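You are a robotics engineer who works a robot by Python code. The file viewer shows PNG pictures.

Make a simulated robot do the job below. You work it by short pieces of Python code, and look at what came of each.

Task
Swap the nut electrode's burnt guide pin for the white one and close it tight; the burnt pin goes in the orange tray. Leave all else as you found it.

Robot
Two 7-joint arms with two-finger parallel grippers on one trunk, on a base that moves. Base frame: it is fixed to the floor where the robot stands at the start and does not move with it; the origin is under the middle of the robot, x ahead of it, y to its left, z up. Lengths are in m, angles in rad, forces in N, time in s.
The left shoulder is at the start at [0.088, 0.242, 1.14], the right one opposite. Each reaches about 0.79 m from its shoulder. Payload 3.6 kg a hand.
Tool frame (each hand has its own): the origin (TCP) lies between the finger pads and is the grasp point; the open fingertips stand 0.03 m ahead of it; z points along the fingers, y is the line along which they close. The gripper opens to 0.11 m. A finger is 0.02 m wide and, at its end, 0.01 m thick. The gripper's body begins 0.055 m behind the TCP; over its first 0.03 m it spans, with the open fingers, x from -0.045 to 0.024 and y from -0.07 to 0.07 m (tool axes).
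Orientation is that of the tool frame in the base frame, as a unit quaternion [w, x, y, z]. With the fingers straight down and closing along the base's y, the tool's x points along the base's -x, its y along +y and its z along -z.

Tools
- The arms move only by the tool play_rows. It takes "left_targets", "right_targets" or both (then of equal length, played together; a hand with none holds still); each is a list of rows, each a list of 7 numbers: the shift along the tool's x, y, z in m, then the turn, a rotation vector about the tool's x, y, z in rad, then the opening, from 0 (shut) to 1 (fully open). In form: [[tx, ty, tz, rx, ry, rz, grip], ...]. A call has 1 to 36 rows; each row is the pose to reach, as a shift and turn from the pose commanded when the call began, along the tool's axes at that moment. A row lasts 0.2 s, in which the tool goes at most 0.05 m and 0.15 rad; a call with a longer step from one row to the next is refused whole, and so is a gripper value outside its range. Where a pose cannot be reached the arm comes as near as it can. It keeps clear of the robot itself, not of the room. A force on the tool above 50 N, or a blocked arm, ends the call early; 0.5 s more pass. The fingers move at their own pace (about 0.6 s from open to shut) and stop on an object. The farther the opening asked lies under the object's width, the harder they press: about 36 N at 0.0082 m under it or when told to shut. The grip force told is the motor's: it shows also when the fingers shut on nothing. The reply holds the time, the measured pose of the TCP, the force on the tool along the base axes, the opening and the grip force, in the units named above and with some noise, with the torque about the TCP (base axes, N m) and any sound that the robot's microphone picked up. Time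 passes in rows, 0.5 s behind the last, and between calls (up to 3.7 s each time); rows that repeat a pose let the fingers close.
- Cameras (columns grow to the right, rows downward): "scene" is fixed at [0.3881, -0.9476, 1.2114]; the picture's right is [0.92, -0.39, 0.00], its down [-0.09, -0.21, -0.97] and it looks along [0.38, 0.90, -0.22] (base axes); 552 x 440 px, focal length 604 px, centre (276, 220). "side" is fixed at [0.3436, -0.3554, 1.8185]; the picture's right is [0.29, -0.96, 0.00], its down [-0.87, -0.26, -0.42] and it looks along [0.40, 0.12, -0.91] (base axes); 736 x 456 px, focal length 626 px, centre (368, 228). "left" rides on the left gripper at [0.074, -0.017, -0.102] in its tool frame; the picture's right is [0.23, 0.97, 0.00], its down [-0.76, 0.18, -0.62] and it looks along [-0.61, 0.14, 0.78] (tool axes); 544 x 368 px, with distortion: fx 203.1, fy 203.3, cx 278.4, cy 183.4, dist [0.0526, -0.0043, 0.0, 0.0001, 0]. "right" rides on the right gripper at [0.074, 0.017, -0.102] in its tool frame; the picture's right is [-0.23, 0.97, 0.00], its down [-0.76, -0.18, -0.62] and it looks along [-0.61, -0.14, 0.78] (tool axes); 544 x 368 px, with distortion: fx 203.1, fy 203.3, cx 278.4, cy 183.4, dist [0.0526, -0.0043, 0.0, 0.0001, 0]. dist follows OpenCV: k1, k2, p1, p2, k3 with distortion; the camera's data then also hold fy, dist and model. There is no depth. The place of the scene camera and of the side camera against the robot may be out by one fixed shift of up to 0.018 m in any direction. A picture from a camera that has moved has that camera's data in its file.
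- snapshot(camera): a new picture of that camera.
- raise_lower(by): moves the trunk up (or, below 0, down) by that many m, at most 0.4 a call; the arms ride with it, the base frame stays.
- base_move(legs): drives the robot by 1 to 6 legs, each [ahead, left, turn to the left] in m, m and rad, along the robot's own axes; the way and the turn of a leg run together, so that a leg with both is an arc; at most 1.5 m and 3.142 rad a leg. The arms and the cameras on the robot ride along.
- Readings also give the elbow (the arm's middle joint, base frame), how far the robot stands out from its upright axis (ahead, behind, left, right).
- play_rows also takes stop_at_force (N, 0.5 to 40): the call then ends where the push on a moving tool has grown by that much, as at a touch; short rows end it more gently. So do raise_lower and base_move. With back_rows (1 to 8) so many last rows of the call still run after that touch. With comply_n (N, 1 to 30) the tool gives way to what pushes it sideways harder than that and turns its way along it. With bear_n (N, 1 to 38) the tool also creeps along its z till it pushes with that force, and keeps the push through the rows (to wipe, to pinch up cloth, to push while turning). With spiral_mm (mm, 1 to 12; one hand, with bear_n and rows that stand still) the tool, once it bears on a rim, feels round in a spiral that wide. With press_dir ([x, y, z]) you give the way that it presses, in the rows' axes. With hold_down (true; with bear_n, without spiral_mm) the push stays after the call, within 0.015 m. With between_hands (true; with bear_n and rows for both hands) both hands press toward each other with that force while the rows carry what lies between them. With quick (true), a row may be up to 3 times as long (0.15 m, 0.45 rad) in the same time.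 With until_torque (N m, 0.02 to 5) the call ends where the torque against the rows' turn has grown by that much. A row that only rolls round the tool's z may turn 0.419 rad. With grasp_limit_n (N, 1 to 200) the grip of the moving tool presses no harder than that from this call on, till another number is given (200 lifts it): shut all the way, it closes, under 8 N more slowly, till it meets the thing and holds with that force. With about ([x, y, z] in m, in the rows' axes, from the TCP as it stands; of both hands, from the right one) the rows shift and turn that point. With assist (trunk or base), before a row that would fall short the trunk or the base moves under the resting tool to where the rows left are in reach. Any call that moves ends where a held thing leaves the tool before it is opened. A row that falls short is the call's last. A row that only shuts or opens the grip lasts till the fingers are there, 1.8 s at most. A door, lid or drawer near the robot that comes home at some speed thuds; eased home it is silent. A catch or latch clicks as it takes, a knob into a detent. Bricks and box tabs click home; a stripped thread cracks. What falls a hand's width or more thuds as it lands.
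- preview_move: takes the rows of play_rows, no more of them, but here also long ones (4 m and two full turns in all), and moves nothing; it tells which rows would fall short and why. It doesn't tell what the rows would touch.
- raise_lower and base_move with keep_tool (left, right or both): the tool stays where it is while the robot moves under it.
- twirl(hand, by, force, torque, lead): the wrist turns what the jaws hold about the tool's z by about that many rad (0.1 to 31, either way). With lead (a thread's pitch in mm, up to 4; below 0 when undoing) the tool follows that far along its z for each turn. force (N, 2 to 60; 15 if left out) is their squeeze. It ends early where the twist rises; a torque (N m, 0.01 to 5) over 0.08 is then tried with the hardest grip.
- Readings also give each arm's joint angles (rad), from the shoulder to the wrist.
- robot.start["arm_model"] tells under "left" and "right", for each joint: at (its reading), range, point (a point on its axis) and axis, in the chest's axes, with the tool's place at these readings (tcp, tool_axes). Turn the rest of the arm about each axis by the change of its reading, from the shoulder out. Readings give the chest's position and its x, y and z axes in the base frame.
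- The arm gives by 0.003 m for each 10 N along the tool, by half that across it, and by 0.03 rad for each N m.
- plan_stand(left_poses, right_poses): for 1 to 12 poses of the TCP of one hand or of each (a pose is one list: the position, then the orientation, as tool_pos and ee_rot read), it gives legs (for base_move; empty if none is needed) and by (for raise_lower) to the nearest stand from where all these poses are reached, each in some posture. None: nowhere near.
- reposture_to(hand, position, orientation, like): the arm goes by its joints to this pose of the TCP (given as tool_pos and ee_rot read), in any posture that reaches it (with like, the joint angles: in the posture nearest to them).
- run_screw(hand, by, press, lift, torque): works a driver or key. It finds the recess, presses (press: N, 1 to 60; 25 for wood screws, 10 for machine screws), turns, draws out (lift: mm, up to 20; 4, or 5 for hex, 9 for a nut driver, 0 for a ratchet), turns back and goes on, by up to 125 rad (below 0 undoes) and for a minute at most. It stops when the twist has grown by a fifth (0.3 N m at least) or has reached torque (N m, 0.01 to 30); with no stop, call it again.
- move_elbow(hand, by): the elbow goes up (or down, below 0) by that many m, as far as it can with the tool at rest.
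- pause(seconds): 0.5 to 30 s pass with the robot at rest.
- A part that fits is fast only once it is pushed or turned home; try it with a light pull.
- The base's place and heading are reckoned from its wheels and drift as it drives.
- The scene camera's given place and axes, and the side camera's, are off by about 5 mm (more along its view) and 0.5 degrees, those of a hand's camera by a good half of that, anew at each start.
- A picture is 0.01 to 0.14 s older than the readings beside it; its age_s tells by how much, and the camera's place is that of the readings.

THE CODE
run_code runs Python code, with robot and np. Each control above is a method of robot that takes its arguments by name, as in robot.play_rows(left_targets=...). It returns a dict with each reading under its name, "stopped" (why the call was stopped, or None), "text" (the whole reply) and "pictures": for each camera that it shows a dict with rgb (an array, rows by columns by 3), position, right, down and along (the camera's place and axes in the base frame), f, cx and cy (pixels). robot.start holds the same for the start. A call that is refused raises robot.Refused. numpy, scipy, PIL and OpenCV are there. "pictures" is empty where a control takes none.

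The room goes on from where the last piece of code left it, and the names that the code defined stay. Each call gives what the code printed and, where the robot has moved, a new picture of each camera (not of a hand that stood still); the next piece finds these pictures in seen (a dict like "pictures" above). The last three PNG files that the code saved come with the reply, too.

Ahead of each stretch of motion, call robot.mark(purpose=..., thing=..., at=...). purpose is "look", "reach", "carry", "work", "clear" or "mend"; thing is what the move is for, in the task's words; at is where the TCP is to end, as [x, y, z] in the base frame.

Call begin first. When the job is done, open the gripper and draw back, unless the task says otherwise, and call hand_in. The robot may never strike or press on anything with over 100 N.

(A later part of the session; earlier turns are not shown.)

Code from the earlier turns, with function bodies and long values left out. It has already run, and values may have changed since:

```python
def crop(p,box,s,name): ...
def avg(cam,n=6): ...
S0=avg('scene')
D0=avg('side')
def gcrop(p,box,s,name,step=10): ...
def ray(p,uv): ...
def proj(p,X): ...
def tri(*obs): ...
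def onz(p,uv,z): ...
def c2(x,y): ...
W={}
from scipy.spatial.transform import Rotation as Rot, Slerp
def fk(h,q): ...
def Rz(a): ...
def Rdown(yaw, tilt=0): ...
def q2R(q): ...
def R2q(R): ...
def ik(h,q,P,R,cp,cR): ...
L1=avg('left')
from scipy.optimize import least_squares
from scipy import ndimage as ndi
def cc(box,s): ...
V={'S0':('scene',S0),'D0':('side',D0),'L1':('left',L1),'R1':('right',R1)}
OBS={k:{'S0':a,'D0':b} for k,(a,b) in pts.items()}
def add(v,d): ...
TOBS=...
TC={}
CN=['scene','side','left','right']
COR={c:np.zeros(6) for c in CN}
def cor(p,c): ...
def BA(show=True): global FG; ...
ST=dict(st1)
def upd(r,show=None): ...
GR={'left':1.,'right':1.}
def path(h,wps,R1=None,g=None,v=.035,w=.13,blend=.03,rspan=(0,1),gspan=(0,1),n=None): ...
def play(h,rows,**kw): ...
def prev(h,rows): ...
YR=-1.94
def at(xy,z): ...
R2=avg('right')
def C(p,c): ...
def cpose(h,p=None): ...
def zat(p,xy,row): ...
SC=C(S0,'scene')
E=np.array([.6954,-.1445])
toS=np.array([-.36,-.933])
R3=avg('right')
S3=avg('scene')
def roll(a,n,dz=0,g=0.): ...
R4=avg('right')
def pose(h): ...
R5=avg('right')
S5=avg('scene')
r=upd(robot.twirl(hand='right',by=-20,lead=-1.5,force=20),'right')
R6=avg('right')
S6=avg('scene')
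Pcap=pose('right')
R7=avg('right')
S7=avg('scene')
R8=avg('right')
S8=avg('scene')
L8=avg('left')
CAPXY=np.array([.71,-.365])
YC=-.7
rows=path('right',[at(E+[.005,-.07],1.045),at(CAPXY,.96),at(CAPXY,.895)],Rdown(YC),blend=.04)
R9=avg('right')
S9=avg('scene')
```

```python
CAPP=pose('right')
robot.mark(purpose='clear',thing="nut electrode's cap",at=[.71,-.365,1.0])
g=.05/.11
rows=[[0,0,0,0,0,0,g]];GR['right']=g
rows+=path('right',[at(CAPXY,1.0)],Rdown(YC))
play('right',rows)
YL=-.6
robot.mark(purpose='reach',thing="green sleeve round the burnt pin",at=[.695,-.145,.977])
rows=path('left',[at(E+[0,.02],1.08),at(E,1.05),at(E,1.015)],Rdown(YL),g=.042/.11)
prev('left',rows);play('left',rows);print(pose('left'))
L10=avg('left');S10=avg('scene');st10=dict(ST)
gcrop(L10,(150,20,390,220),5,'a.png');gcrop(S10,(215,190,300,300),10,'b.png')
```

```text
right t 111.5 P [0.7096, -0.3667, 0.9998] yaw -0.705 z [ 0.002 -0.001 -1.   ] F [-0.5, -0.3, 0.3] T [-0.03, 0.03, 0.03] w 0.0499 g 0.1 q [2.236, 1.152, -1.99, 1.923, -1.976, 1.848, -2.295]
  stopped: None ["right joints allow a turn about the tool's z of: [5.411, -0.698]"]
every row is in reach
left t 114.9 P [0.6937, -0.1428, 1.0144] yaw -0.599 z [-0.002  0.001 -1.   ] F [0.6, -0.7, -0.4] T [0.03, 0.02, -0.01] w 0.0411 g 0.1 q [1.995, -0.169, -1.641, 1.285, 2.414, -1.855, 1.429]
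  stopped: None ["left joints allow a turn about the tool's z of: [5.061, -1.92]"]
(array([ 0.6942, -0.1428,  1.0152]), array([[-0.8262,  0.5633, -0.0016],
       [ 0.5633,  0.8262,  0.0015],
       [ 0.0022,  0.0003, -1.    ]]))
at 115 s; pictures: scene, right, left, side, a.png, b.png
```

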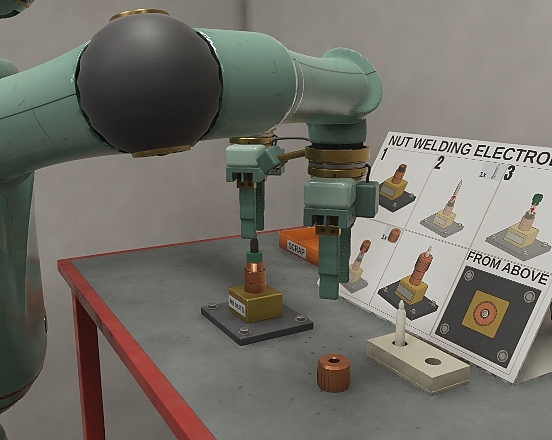

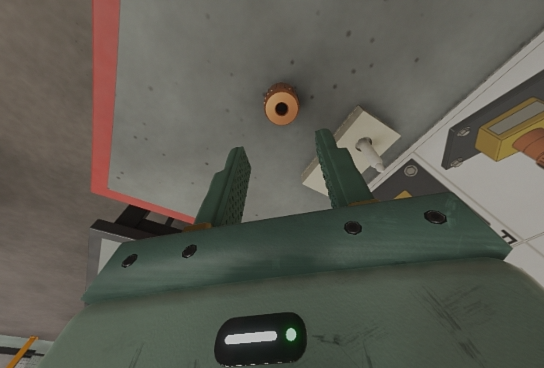

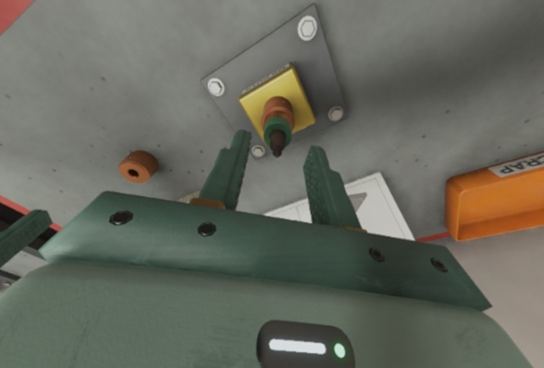

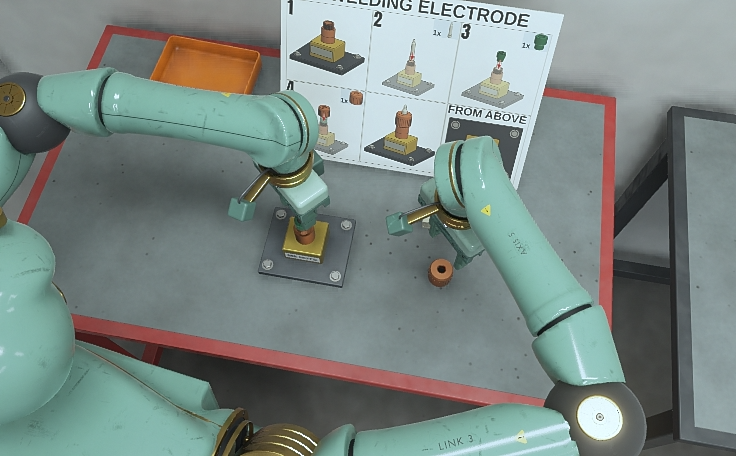

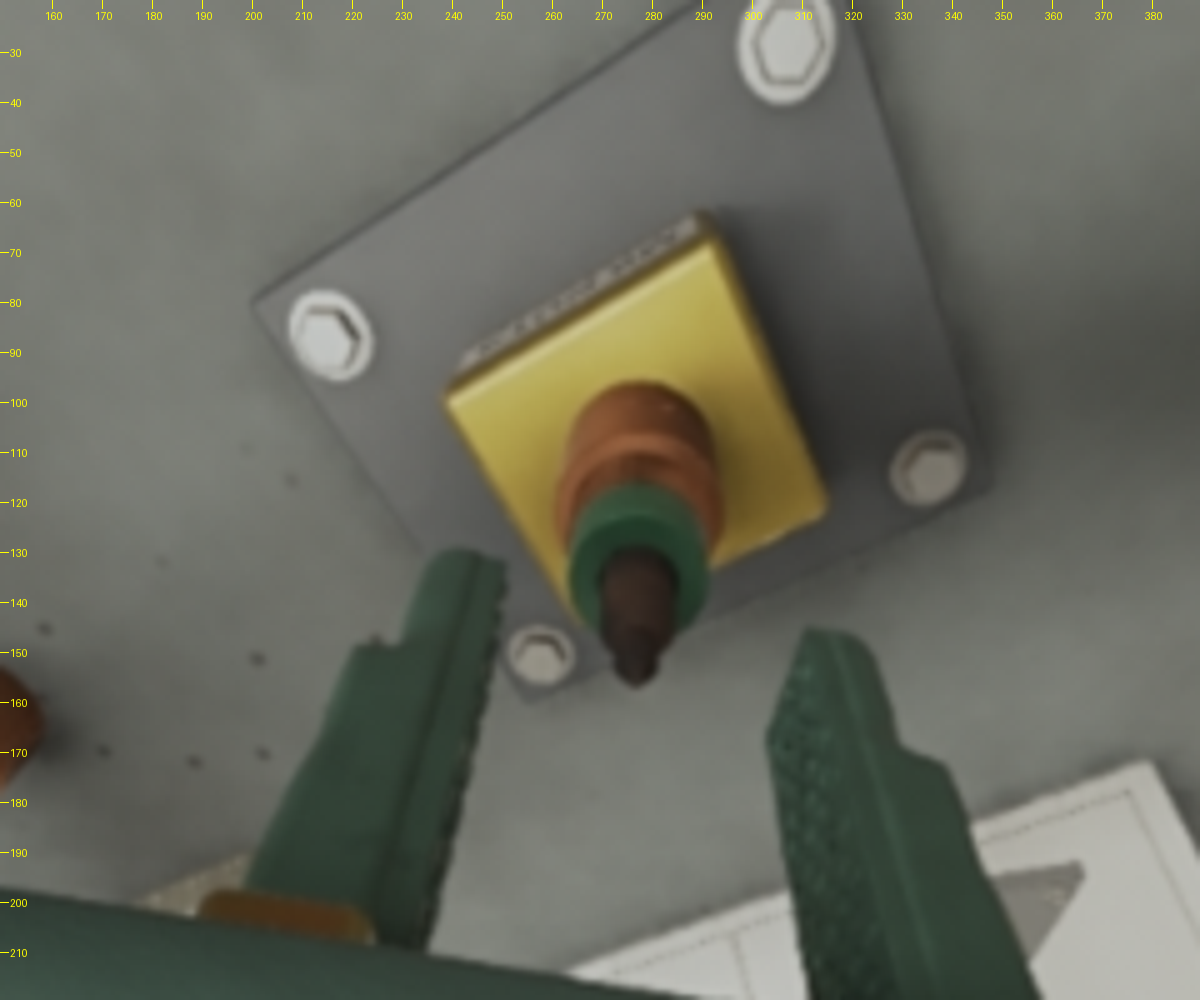

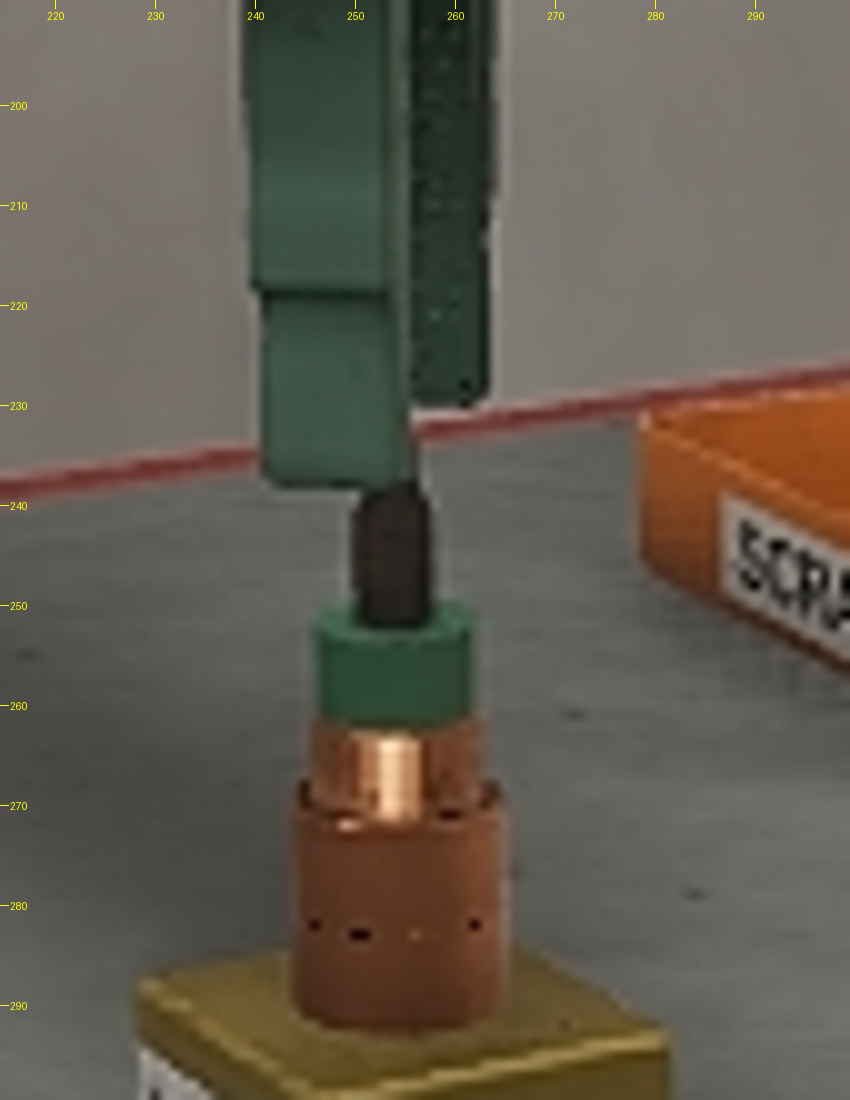

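```python
def washers(p,h):
    c=C(p,h);out={};G=p['rgb'].astype(float);s=6
    th=np.linspace(0,2*np.pi,48,endpoint=False);ring=np.c_[np.cos(th),np.sin(th),0*th]
    gray=G.mean(2)
    for k in('wNL','wNR','wFR','wFL'):
        X=W[k].copy();ok=True
        for it in range(3):
            rs=np.linspace(.006,.0125,40);pts_=[];st=[]
            for d in ring:
                uv=proj(c,X+rs[:,None]*d)
                if uv.min()<1 or uv[:,0].max()>542 or uv[:,1].max()>200:ok=False;break
                v=ndi.map_coordinates(gray,[uv[:,1],uv[:,0]],order=1);gr=-np.gradient(ndi.gaussian_filter1d(v,2));i=gr.argmax()
                pts_.append((X+rs[i]*d)[:2]);st.append(gr[i])
            if not ok:break
            pts_=np.array(pts_)
            f=least_squares(lambda x:np.linalg.norm(pts_-x[:2],axis=1)-x[2],[X[0],X[1],.0095],loss='cauchy',f_scale=.0002,x_scale=.001)
            X[:2]=f.x[:2]
        if ok and np.percentile(abs(f.fun),80)<.0005 and .0085<f.x[2]<.0105:out[k]=tuple(proj(c,X))
    return out
def vpose(h,p,pr=True):
    o=washers(p,h);c=C(p,h);P,R=cpose(h,p)
    def f(x):
        q=dict(c);q['position']=c['position']+x[:3];M=Rot.from_rotvec(x[3:]).as_matrix()
        for a in('right','down','along'):q[a]=M@c[a]
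        return np.r_[np.concatenate([proj(q,W[k])-uv for k,uv in o.items()])/.15,x[:3]/.001,x[3:]/.0015]
    s=least_squares(f,np.zeros(6),x_scale=.001);M=Rot.from_rotvec(s.x[3:]).as_matrix()
    Pv=c['position']+s.x[:3]+M@(P-c['position'])
    if pr:print(list(o),'vis',Pv,'cam',P,s.x[3:],abs(s.fun[:-6]).max()*.15)
    return Pv,M@R
for n,p,h in [('R2',R2,'right'),('R3',R3,'right'),('R4',R4,'right'),('R5',R5,'right'),('R6',R6,'right'),('R7',R7,'right'),('R8',R8,'right'),('L1',L1,'left'),('L8',L8,'left'),('L10',L10,'left')]:
    print(n,end=' ');vpose(h,p)
```

```text
R2 ['wNL', 'wFR'] vis [ 0.694  -0.1457  1.0209] cam [ 0.6937 -0.1461  1.0205] [ 0.     -0.0002 -0.0005] 0.04567765143669079
R3 ['wNL', 'wFR'] vis [ 0.6955 -0.1443  0.968 ] cam [ 0.6953 -0.1459  0.9677] [ 0.0007 -0.      0.    ] 0.03234780031391438
R4 ['wNL', 'wFR'] vis [ 0.6953 -0.1442  0.9679] cam [ 0.6965 -0.1451  0.9664] [-0.      0.0004 -0.001 ] 0.08062560884130222
R5 ['wNL', 'wFL'] vis [ 0.6946 -0.1426  0.9743] cam [ 0.6956 -0.1433  0.9746] [ 0.0004  0.0002 -0.0018] 0.14141115848366326
R6 ['wNL', 'wNR', 'wFL'] vis [ 0.6946 -0.1448  0.9774] cam [ 0.6961 -0.1437  0.9774] [ 0.0004 -0.0001 -0.001 ] 0.2885989422016024
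R7 ['wNL', 'wNR', 'wFL'] vis [ 0.6935 -0.1442  0.9856] cam [ 0.6959 -0.1434  0.987 ] [ 0.0006  0.0006 -0.0018] 0.24490562108498182
R8 ['wNL', 'wNR', 'wFL'] vis [ 0.6931 -0.1456  1.0417] cam [ 0.6948 -0.1453  1.0433] [ 0.0003  0.0009 -0.0014] 0.14124090527458577
L1 ['wNL', 'wNR', 'wFL'] vis [0.6447 0.0836 1.1458] cam [0.6451 0.0833 1.1457] [ 0.0007 -0.0003 -0.0013] 0.18185162059793927
L8 ['wNL', 'wNR'] vis [0.6446 0.0839 1.1456] cam [0.6449 0.0834 1.1457] [ 0.0004  0.0002 -0.0005] 0.04145035105486273
L10 ['wNL', 'wNR', 'wFR', 'wFL'] vis [ 0.6934 -0.143   1.0159] cam [ 0.6947 -0.1427  1.016 ] [ 0.0003  0.     -0.0018] 0.21928258868233286
at 115 s; pictures: none, as the robot has not moved
```

```python
TP={'L1':[0.6453,0.0836,1.1472],'R1':[0.5791,-0.2649,1.1739],'R2':[0.6952,-0.1479,1.0209],'R3':[0.696,-0.1447,0.9677],'R4':[0.6961,-0.1447,0.9677],'R5':[0.695,-0.1439,0.9736],'R6':[0.6967,-0.1456,0.9776],'R7':[0.6952,-0.1449,0.9859],'R8':[0.6948,-0.1462,1.0425],'L10':[0.6937,-0.1428,1.0144]}
for n in TP:
    h='left' if n[0]=='L' else 'right';p=globals()[n];V[n]=(h,p)
    if n!='R1':add(n,washers(p,h))
a=cc((170,60),5);b=cc((150,20),5)
add('R3',{'captop':a(557,551),'tip':a(557,701)});add('R4',{'captop':a(557,551)})
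OBS['captop']['R2']=cc((170,20),5)(554,561)
add('L10',{'plateNR':b(250,304),'plateFR':b(526,705),'plateFL':b(994,489)})
def BA2():
    global FG,DV
    ks=[k for k in OBS if len(OBS[k])>1];hv=list(TP);n0=27+6*len(hv)
    x0=np.r_[np.concatenate([COR[c] for c in CN]),FG,np.zeros(6*len(hv)),np.concatenate([W[k] if k in W else tri(*[(C(V[v][1],V[v][0]),uv) for v,uv in OBS[k].items()])[0] for k in ks])]
    dT={v:(np.array(TP[v])-cpose(*V[v])[0])/2 for v in hv};I={k:i for i,k in enumerate(ks)}
    def f(x,pr=False):
        Cc={c:x[6*i:6*i+6] for i,c in enumerate(CN)};fg=x[24:27];X=x[n0:].reshape(-1,3);res=[];D=dict(zip(hv,x[27:n0].reshape(-1,6)))
        for c in CN: res+=list(Cc[c]/([.012]*3+[.008]*3 if c in('scene','side') else [.002,.002,.003]+[.004]*3))
        res+=list((fg-[.01,.0555,.03])/[.0005,.0005,.001])
        for v,(c,p) in V.items():
            idx=[i for i,k in enumerate(ks) if v in OBS[k]];q=cor(p,Cc[c])
            if v in D:
                q['position']=q['position']+D[v][:3];M=Rot.from_rotvec(D[v][3:]).as_matrix()
                for a in('right','down','along'):q[a]=M@q[a]
                res+=list((D[v][:3]-dT[v])/.0005)+list(D[v][3:]/.001)
            if not idx: continue
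            e=proj(q,X[idx])-np.array([OBS[ks[i]][v] for i in idx]);sg=np.array([.15 if (ks[i] in('wNL','wNR','wFR','wFL') and v in D and v!='R1') else .4 for i in idx]);res+=list((e/sg[:,None]).ravel())
            if pr:print(v,len(idx),'rms',e.std().round(2),[(ks[i],ee.round(1)) for i,ee in zip(idx,e) if np.abs(ee).max()>.8],(cpose(c,p)[0]+D[v][:3],D[v][3:]) if v in D else '')
        for h in TOBS:
            for (a,b),uv in TOBS[h].items():res+=list((proj(cor(TC[h],Cc[h]),fg*[a,b,1])-uv)/.4)
        w=X[[I[k] for k in('wNL','wNR','wFR','wFL')]];res+=list((w[:,2]-w[:,2].mean())/.0001)+list((w[0]+w[2]-w[1]-w[3])[:2]/.0001)+list((w.mean(0)-X[I['captop']])[:2]/.0003)
        for grp in(('plateNR','plateNL','plateFR','plateFL'),('hole1','hole2','rackNL','rackNR','rackFR','rackFL'),('rackNRb','plateNRb')):
            z=X[[I[k] for k in grp],2];res+=list((z-z.mean())/.0003)
        return np.array(res)
    s=least_squares(f,x0,x_scale=.001,loss='soft_l1',max_nfev=30);x=s.x
    for i,c in enumerate(CN):COR[c]=x[6*i:6*i+6]
    FG=x[24:27]
    for k,X in zip(ks,x[n0:].reshape(-1,3)):W[k]=X
    f(x,True);print(COR,FG)
    for k in ks:print(k,W[k],end='; ')
BA2();print();vpose('left',L10)
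```

```text
S0 19 rms 0.25 [('captop', array([0. , 0.8]))] 
D0 21 rms 0.17 [] 
L1 13 rms 0.43 [('tip', array([-0.1,  0.9])), ('captop', array([1.8, 0.2]))] (array([0.6453, 0.0844, 1.1465]), array([0.0003, 0.0003, 0.0006]))
R1 16 rms 0.25 [] (array([ 0.5788, -0.2644,  1.1746]), array([-0.0002, -0.0009,  0.0006]))
R2 15 rms 0.18 [] (array([ 0.6944, -0.1466,  1.0206]), array([ 0.0002,  0.0001, -0.0006]))
R3 4 rms 0.16 [] (array([ 0.6957, -0.1451,  0.9679]), array([ 0.0001, -0.0006,  0.    ]))
R4 3 rms 0.18 [] (array([ 0.6959, -0.1451,  0.9677]), array([-0.0002,  0.    , -0.0007]))
R5 2 rms 0.02 [] (array([ 0.6956, -0.1433,  0.9742]), array([ 0.0002, -0.0002,  0.0002]))
R6 3 rms 0.06 [] (array([ 0.6962, -0.1451,  0.9775]), array([-0.0003,  0.0001,  0.0004]))
R7 3 rms 0.03 [] (array([ 0.6951, -0.1445,  0.9858]), array([-0.0002,  0.0004, -0.0001]))
R8 3 rms 0.05 [] (array([ 0.6945, -0.1459,  1.0419]), array([-0.0001,  0.0004, -0.0001]))
L10 7 rms 0.18 [] (array([ 0.6946, -0.1431,  1.0156]), array([-0.0003, -0.0005, -0.0004]))
{'scene': array([0.0002, 0.0106, 0.0075, 0.0016, 0.0063, 0.0055]), 'side': array([-0.0007,  0.0114,  0.0068, -0.0014,  0.0006,  0.0029]), 'left': array([ 0.0003,  0.0011,  0.004 ,  0.0027,  0.0017, -0.0019]), 'right': array([-0.0014,  0.0011,  0.0017,  0.0002,  0.0027, -0.0004])} [0.0097 0.0557 0.0298]
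tip [ 0.6956 -0.1447  0.9904]; captop [ 0.6961 -0.1443  0.9641]; plateNR [ 0.6451 -0.2198  0.8599]; plateNL [ 0.6295 -0.0825  0.86  ]; plateFR [ 0.7624 -0.2068  0.8599]; blockNR [ 0.6713 -0.1779  0.8979]; blockNL [ 0.6635 -0.117   0.8976]; blockFR [ 0.7285 -0.1718  0.8985]; wtip [ 0.8192 -0.3404  0.9315]; hole1 [ 0.8187 -0.3416  0.8732]; hole2 [ 0.8252 -0.401   0.8731]; rackNL [ 0.7855 -0.3147  0.8731]; rackNR [ 0.7992 -0.4339  0.873 ]; rackFR [ 0.8584 -0.4274  0.8731]; rackNRb [ 0.7992 -0.4343  0.8509]; plateNRb [ 0.6447 -0.2198  0.8509]; wNL [ 0.6442 -0.094   0.863 ]; wNR [ 0.6567 -0.205   0.8629]; wFR [ 0.748  -0.1946  0.8629]; plateFL [ 0.7471 -0.0693  0.86  ]; wFL [ 0.7355 -0.0836  0.8629]; rackFL [ 0.8454 -0.3084  0.8731]; 
['wNL', 'wNR', 'wFR', 'wFL'] vis [ 0.6946 -0.1431  1.0159] cam [ 0.6947 -0.1427  1.016 ] [-0.     -0.0002 -0.0006] 0.09152602804114453
at 115 s; pictures: none, as the robot has not moved
```

```python
E=np.array([.6961,-.1443]);SC=C(S0,'scene')
def pose(h):
    p=robot.snapshot(camera=h)['pictures'][h]
    P,R=cpose(h,p);P2,R2_=np.array(ST[h+'_tool_pos']),q2R(ST[h+'_ee_rot'])
    P=(P+P2)/2;R=Rot.from_matrix([R,R2_]).mean().as_matrix()
    if np.linalg.norm(P[:2]-E)<.03 and len(washers(p,h))>=2:
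        Pv,_=vpose(h,p,False)
        if np.linalg.norm(Pv-P)<.003:P=.75*Pv+.25*P
    return P,R
rows=path('left',[at(E,1.0),at(E,.9772)],Rdown(YL),g=.034/.11,v=.012)
rows+=[rows[-1][:6]+[0.]]
play('left',rows,grasp_limit_n=18);PSL=pose('left');print(PSL)
L11=avg('left');S11=avg('scene')
gcrop(L11,(190,70,370,220),6,'a.png');gcrop(S11,(215,190,300,300),10,'b.png')
```

```text
left t 117.0 P [0.6965, -0.145, 0.9766] yaw -0.603 z [ 0.001 -0.004 -1.   ] F [0.6, -1.0, 1.4] T [-0.02, 0.01, -0.03] w 0.023 g 15.4 q [1.918, -0.176, -1.674, 1.288, 2.318, -1.796, 1.407]
  stopped: None ["left joints allow a turn about the tool's z of: [4.887, -2.094]"]
(array([ 0.6969, -0.1448,  0.9773]), array([[-0.8242,  0.5663,  0.0006],
       [ 0.5663,  0.8242, -0.0023],
       [-0.0019, -0.0016, -1.    ]]))
at 117 s; pictures: scene, left, side, a.png, b.png
```

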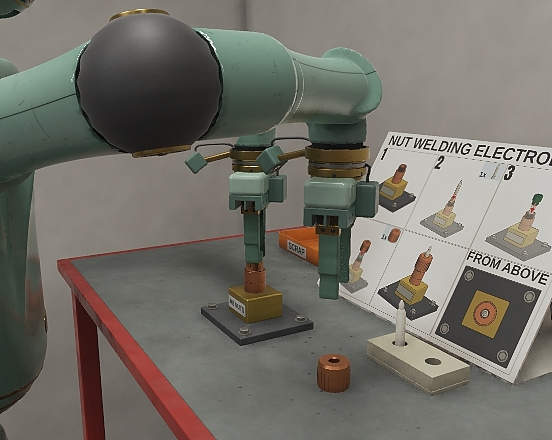

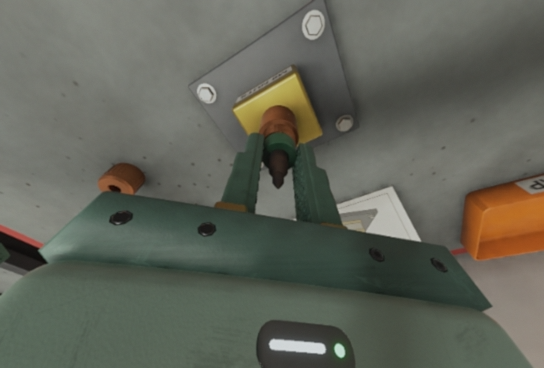

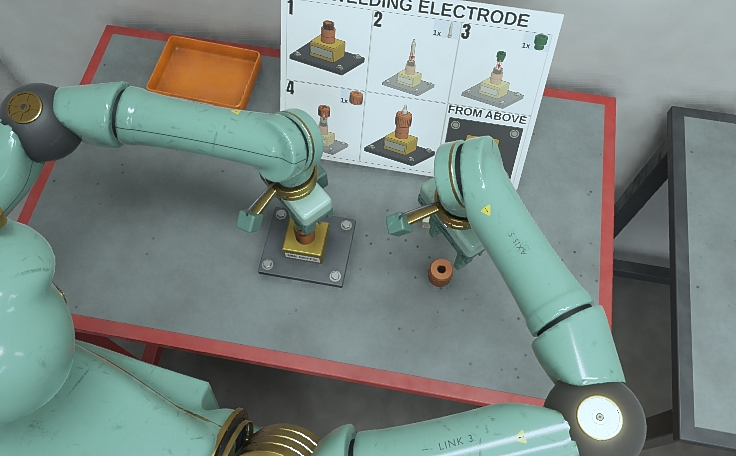

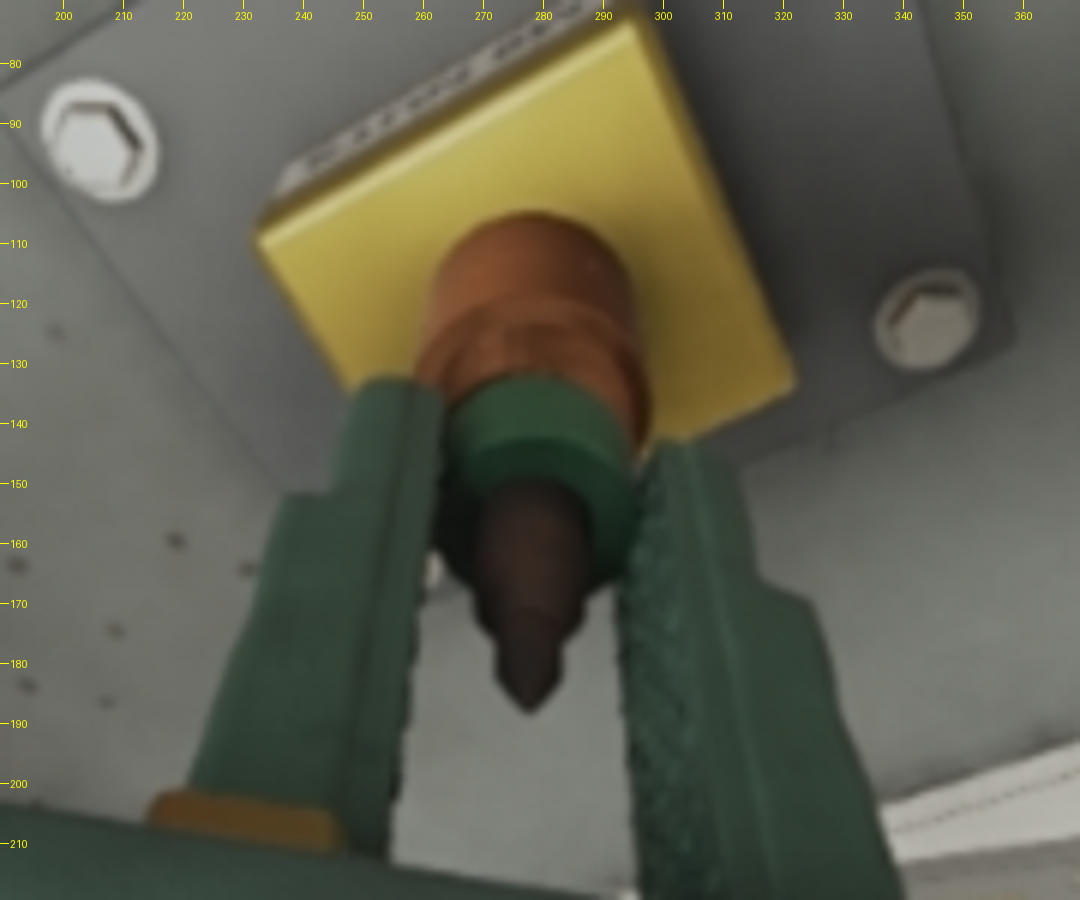

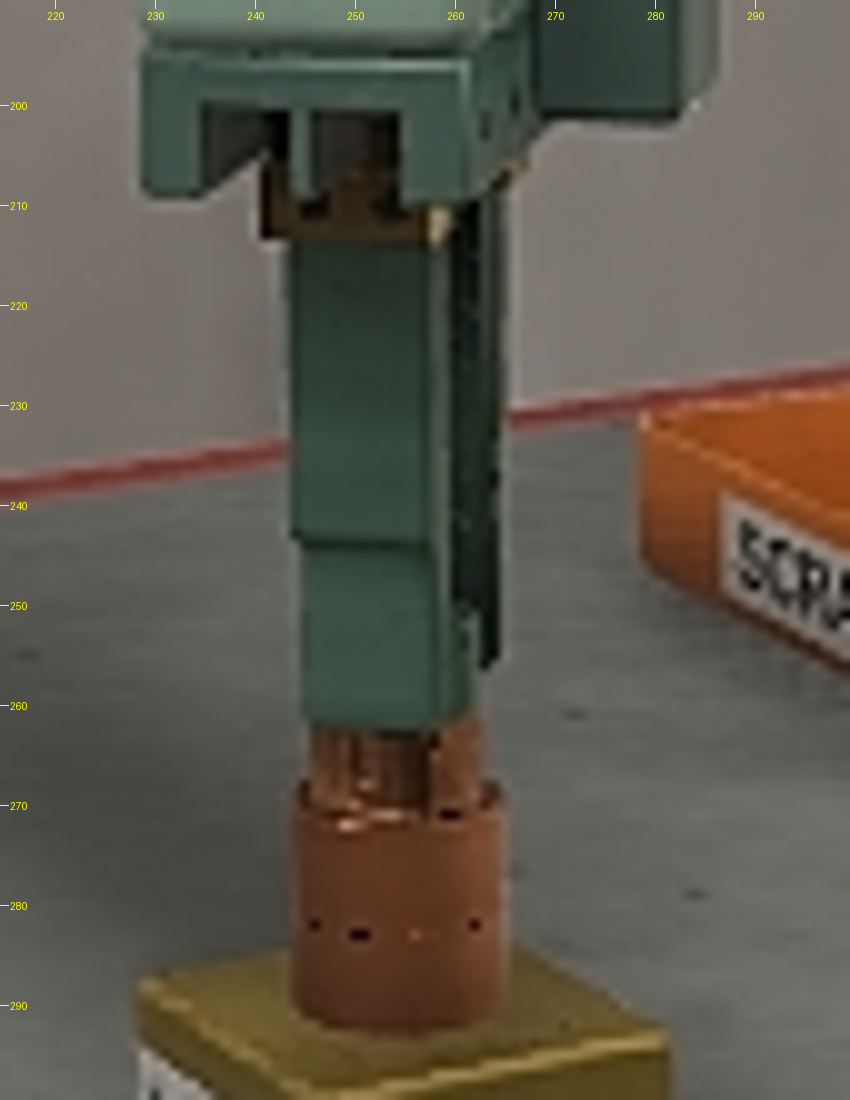

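```python
robot.mark(purpose='carry',thing="green sleeve (off the burnt pin)",at=[.696,-.144,1.05])
play('left',path('left',[at(E+[.0003,-.0003],1.005)],Rdown(YL),v=.004),stop_at_force=12);print(pose('left')[0])
L12=avg('left');S12=avg('scene')
gcrop(L12,(190,70,370,220),6,'a.png');gcrop(S12,(215,190,300,300),10,'b.png')
```

```text
left t 119.4 P [0.6961, -0.1456, 1.0063] yaw -0.599 z [-0.001 -0.002 -1.   ] F [0.3, 0.1, 0.3] T [0.03, 0.03, 0.0] w 0.0227 g 15.6 q [1.974, -0.178, -1.649, 1.272, 2.388, -1.841, 1.415]
  stopped: None ["left joints allow a turn about the tool's z of: [5.061, -1.92]"]
[ 0.6969 -0.1451  1.0054]
at 119 s; pictures: scene, left, side, a.png, b.png
```

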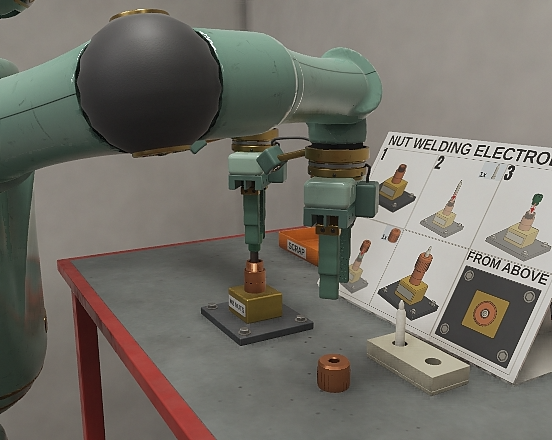

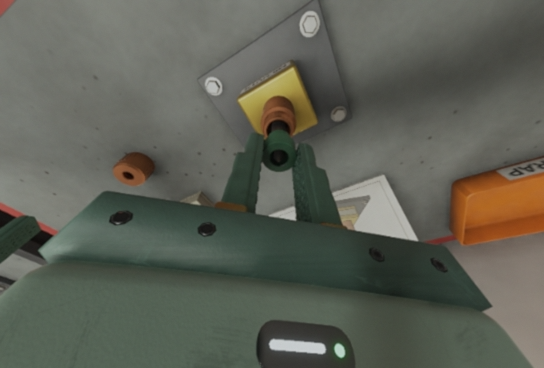

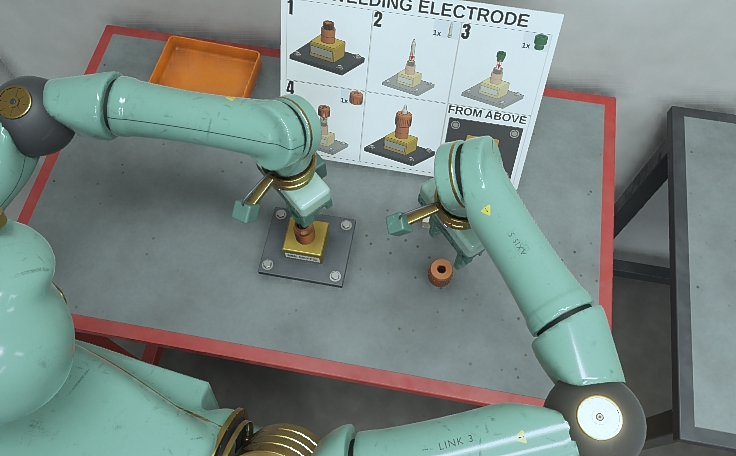

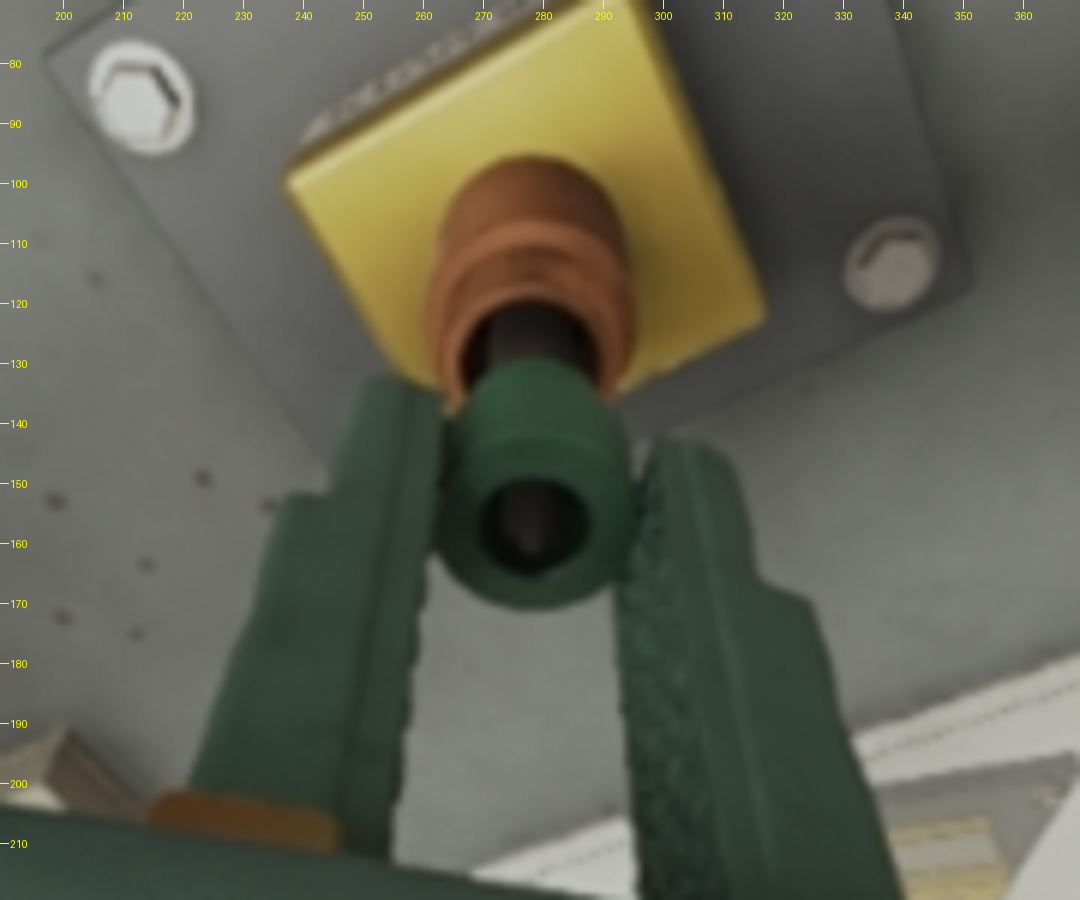

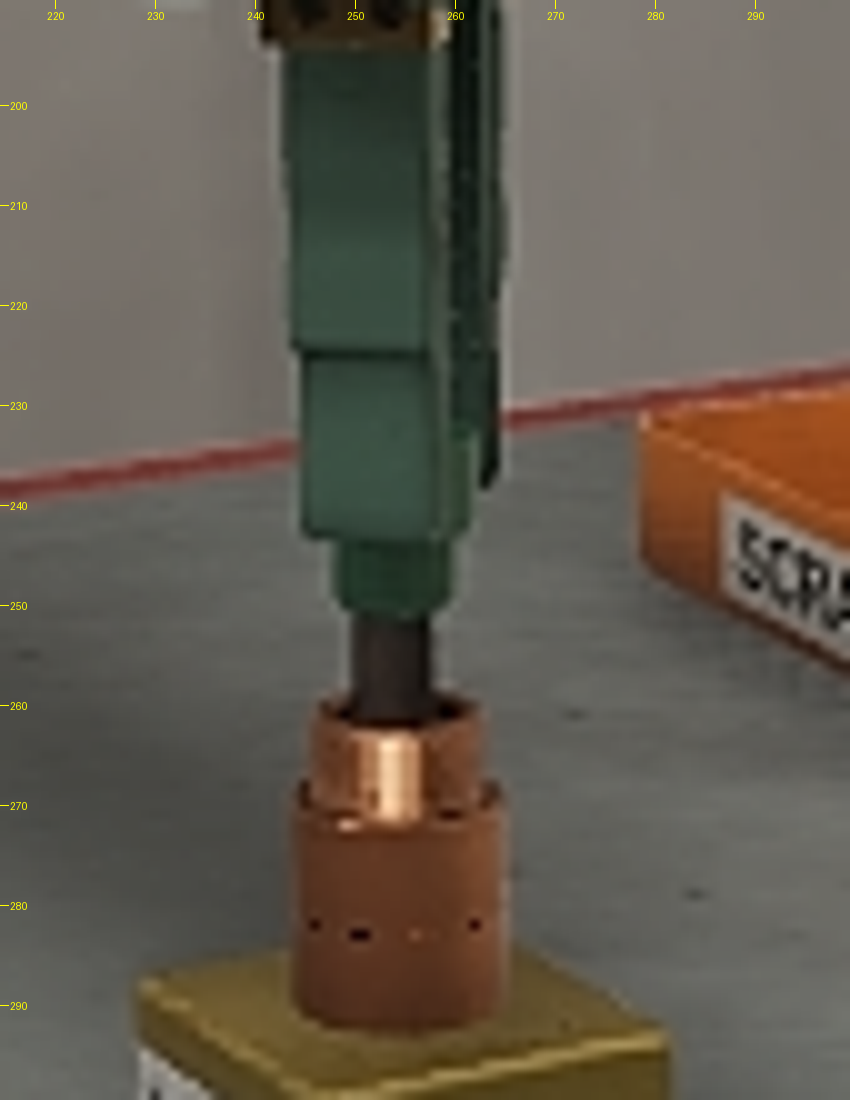

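```python
print('sleeve bottom',zat(SC,E+.008*toS,251.3))
LP=np.array([.585,.13,1.09])
robot.mark(purpose='carry',thing="green sleeve (held aside)",at=list(LP))
rows=path('left',[at(E+[.0005,-.0005],1.075),LP],Rdown(-.3),blend=.03,v=.025,rspan=(.15,1))
prev('left',rows);play('left',rows)
robot.mark(purpose='reach',thing="burnt guide pin",at=[.696,-.144,.978])
rows=path('right',[at(E+[.003,-.06],1.05),at(E,1.05),at(E,1.018)],Rdown(YR),g=.032/.11)
prev('right',rows);play('right',rows);print(pose('right')[0])
R13=avg('right');S13=avg('scene');L13=avg('left')
gcrop(R13,(190,50,370,200),6,'a.png');gcrop(S13,(215,190,300,300),10,'b.png')
DC=C(D0,'side')
print('trayNR',tri((DC,(237,106)),(SC,(318,250))),'trayNL',tri((DC,(147,87)),(SC,(279,231))))
for n,uv,z in [('trayNL',(146,88),.886),('trayNR',(239,107),.886),('trayFR',(260,51),.886),('trayFL',(170,34),.886),('sheetBL',(281,152),.855),('sheetBR',(517,189),.855)]:print(n,onz(DC,uv,z))
print('1',tri((DC,(291,7)),(SC,(384,154))))
```

```text
sleeve bottom 0.9605
every row is in reach
left t 123.3 P [0.5841, 0.131, 1.0894] yaw -0.303 z [-0.002 -0.002 -1.   ] F [0.1, 0.2, -0.9] T [-0.01, -0.03, 0.01] w 0.0227 g 15.3 q [2.356, 0.768, -1.669, 2.293, 2.695, -1.859, 1.782]
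  stopped: None ["left joints allow a turn about the tool's z of: [5.236, -1.745]"]
every row is in reach
right t 126.1 P [0.6961, -0.1438, 1.0162] yaw -1.941 z [ 0.006 -0.001 -1.   ] F [0.1, 0.1, 0.5] T [0.0, 0.0, 0.02] w 0.0321 g 0.0 q [2.042, 0.602, -1.686, 1.95, -1.932, 1.854, -0.459]
  stopped: None ["right joints allow a turn about the tool's z of: [4.014, -2.443]"]
[ 0.6965 -0.1427  1.0166]
trayNR (array([0.9051, 0.0574, 0.8848]), [0.0001, 0.0001]) trayNL (array([0.8976, 0.229 , 0.8846]), [0.0, 0.0])
trayNL [0.8941 0.2289 0.886 ]
trayNR [0.9035 0.0527 0.886 ]
trayFR [1.0322 0.0617 0.886 ]
trayFL [1.0217 0.239  0.886 ]
sheetBL [ 0.8539 -0.0405  0.855 ]
sheetBR [ 0.9003 -0.4556  0.855 ]
1 (array([ 0.9828, -0.0399,  1.076 ]), [0.0003, 0.0003])
at 126 s; pictures: scene, right, left, side, a.png, b.png
```

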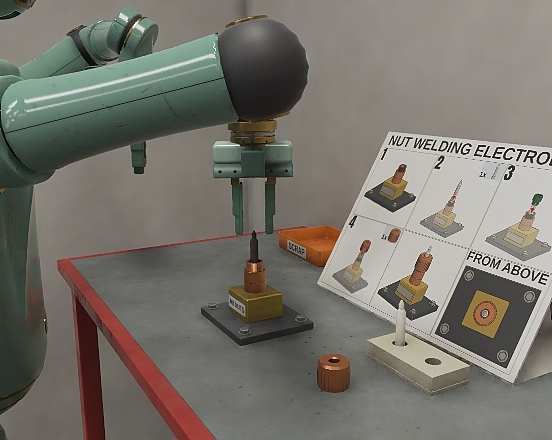

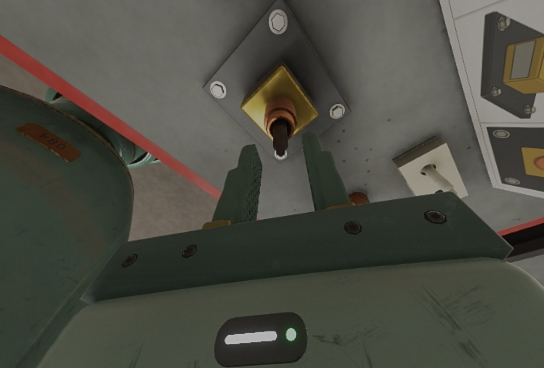

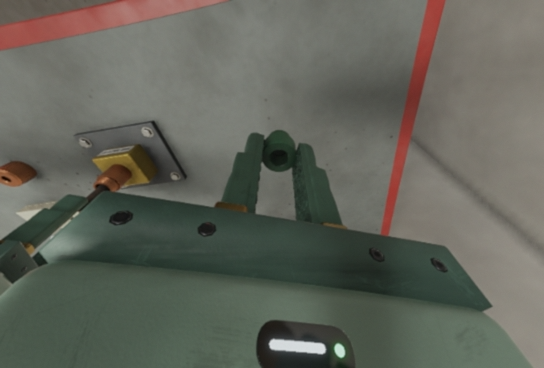

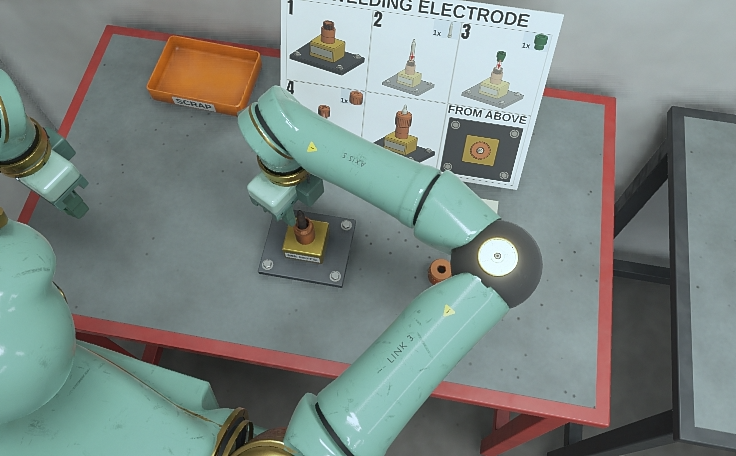

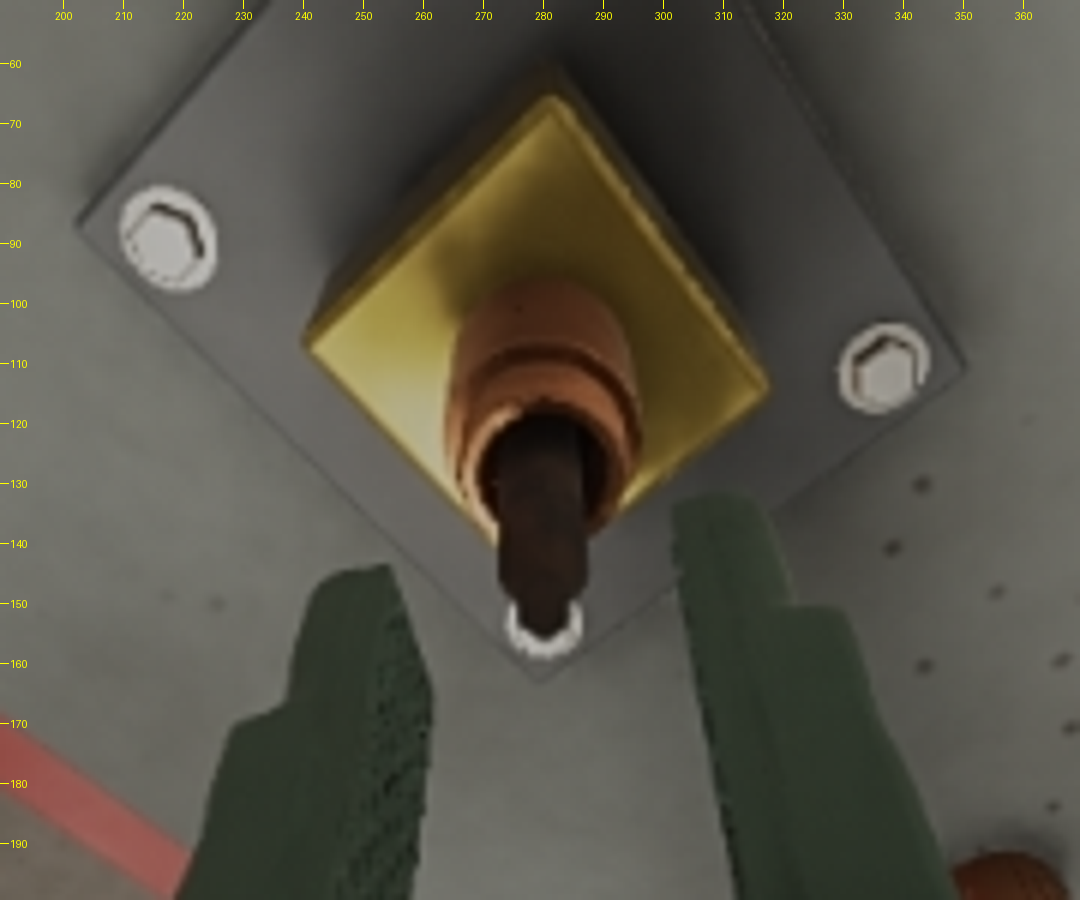

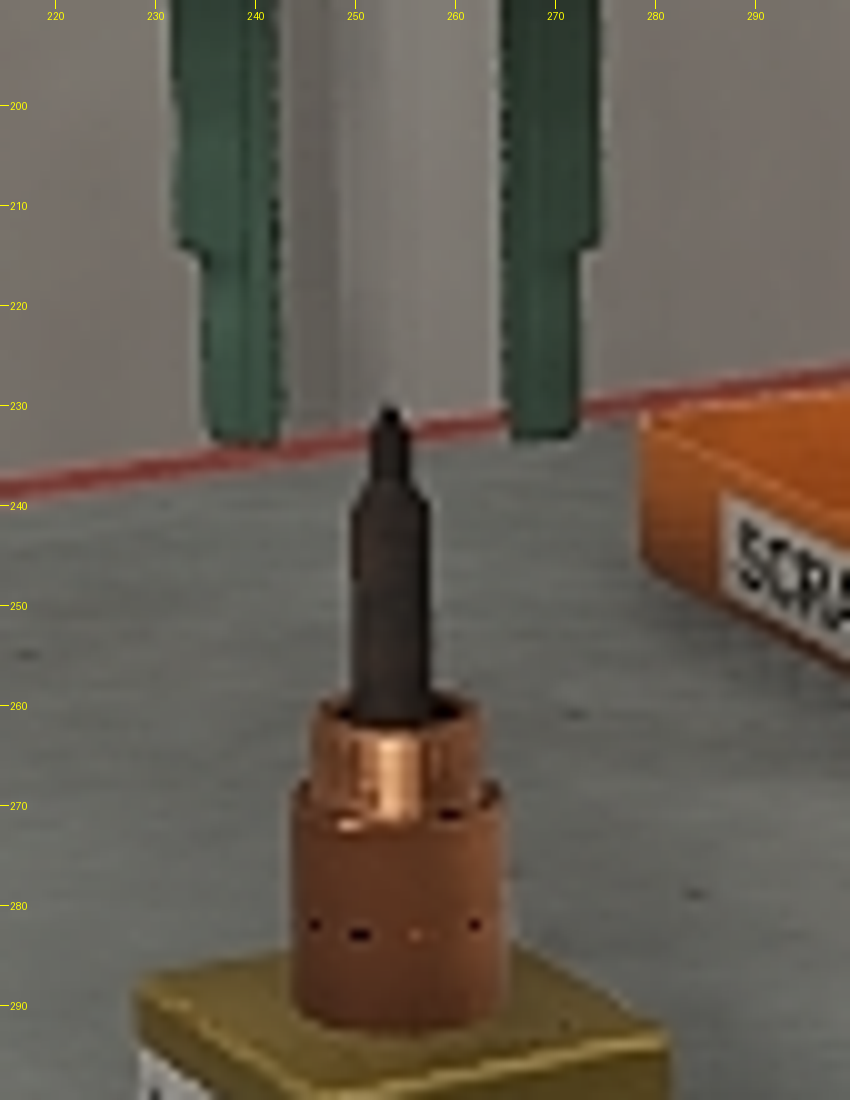

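```python
rows=path('right',[at(E,1.0),at(E,.981)],Rdown(YR),g=.022/.11,v=.012)
rows+=[rows[-1][:6]+[0.]]
play('right',rows,grasp_limit_n=20);PB=pose('right');print(PB[0])
R14=avg('right')
robot.mark(purpose='carry',thing="burnt guide pin",at=[.92,.11,.92])
play('right',path('right',[at(E,1.03)],Rdown(YR),v=.005),stop_at_force=10);print(pose('right')[0])
R15=avg('right');S15=avg('scene');L15=avg('left')
gcrop(R15,(190,50,370,200),6,'a.png');gcrop(S15,(215,190,300,300),10,'b.png')
```

```text
right t 128.6 P [0.6968, -0.1448, 0.9812] yaw -1.941 z [-0.009  0.003 -1.   ] F [-0.5, 0.3, -0.6] T [-0.01, -0.02, -0.01] w 0.011 g 17.6 q [1.969, 0.613, -1.714, 1.965, -1.974, 1.792, -0.426]
  stopped: None ["right joints allow a turn about the tool's z of: [4.014, -2.618]"]
[ 0.6964 -0.1449  0.9812]
right t 131.5 P [0.6957, -0.1451, 1.0306] yaw -1.941 z [-0.003 -0.002 -1.   ] F [0.5, -0.3, -0.7] T [-0.02, 0.01, 0.0] w 0.011 g 17.8 q [2.07, 0.604, -1.676, 1.939, -1.911, 1.88, -0.483]
  stopped: None ["right joints allow a turn about the tool's z of: [4.014, -2.443]"]
[ 0.696  -0.144   1.0298]
at 132 s; pictures: scene, right, side, a.png, b.png
```

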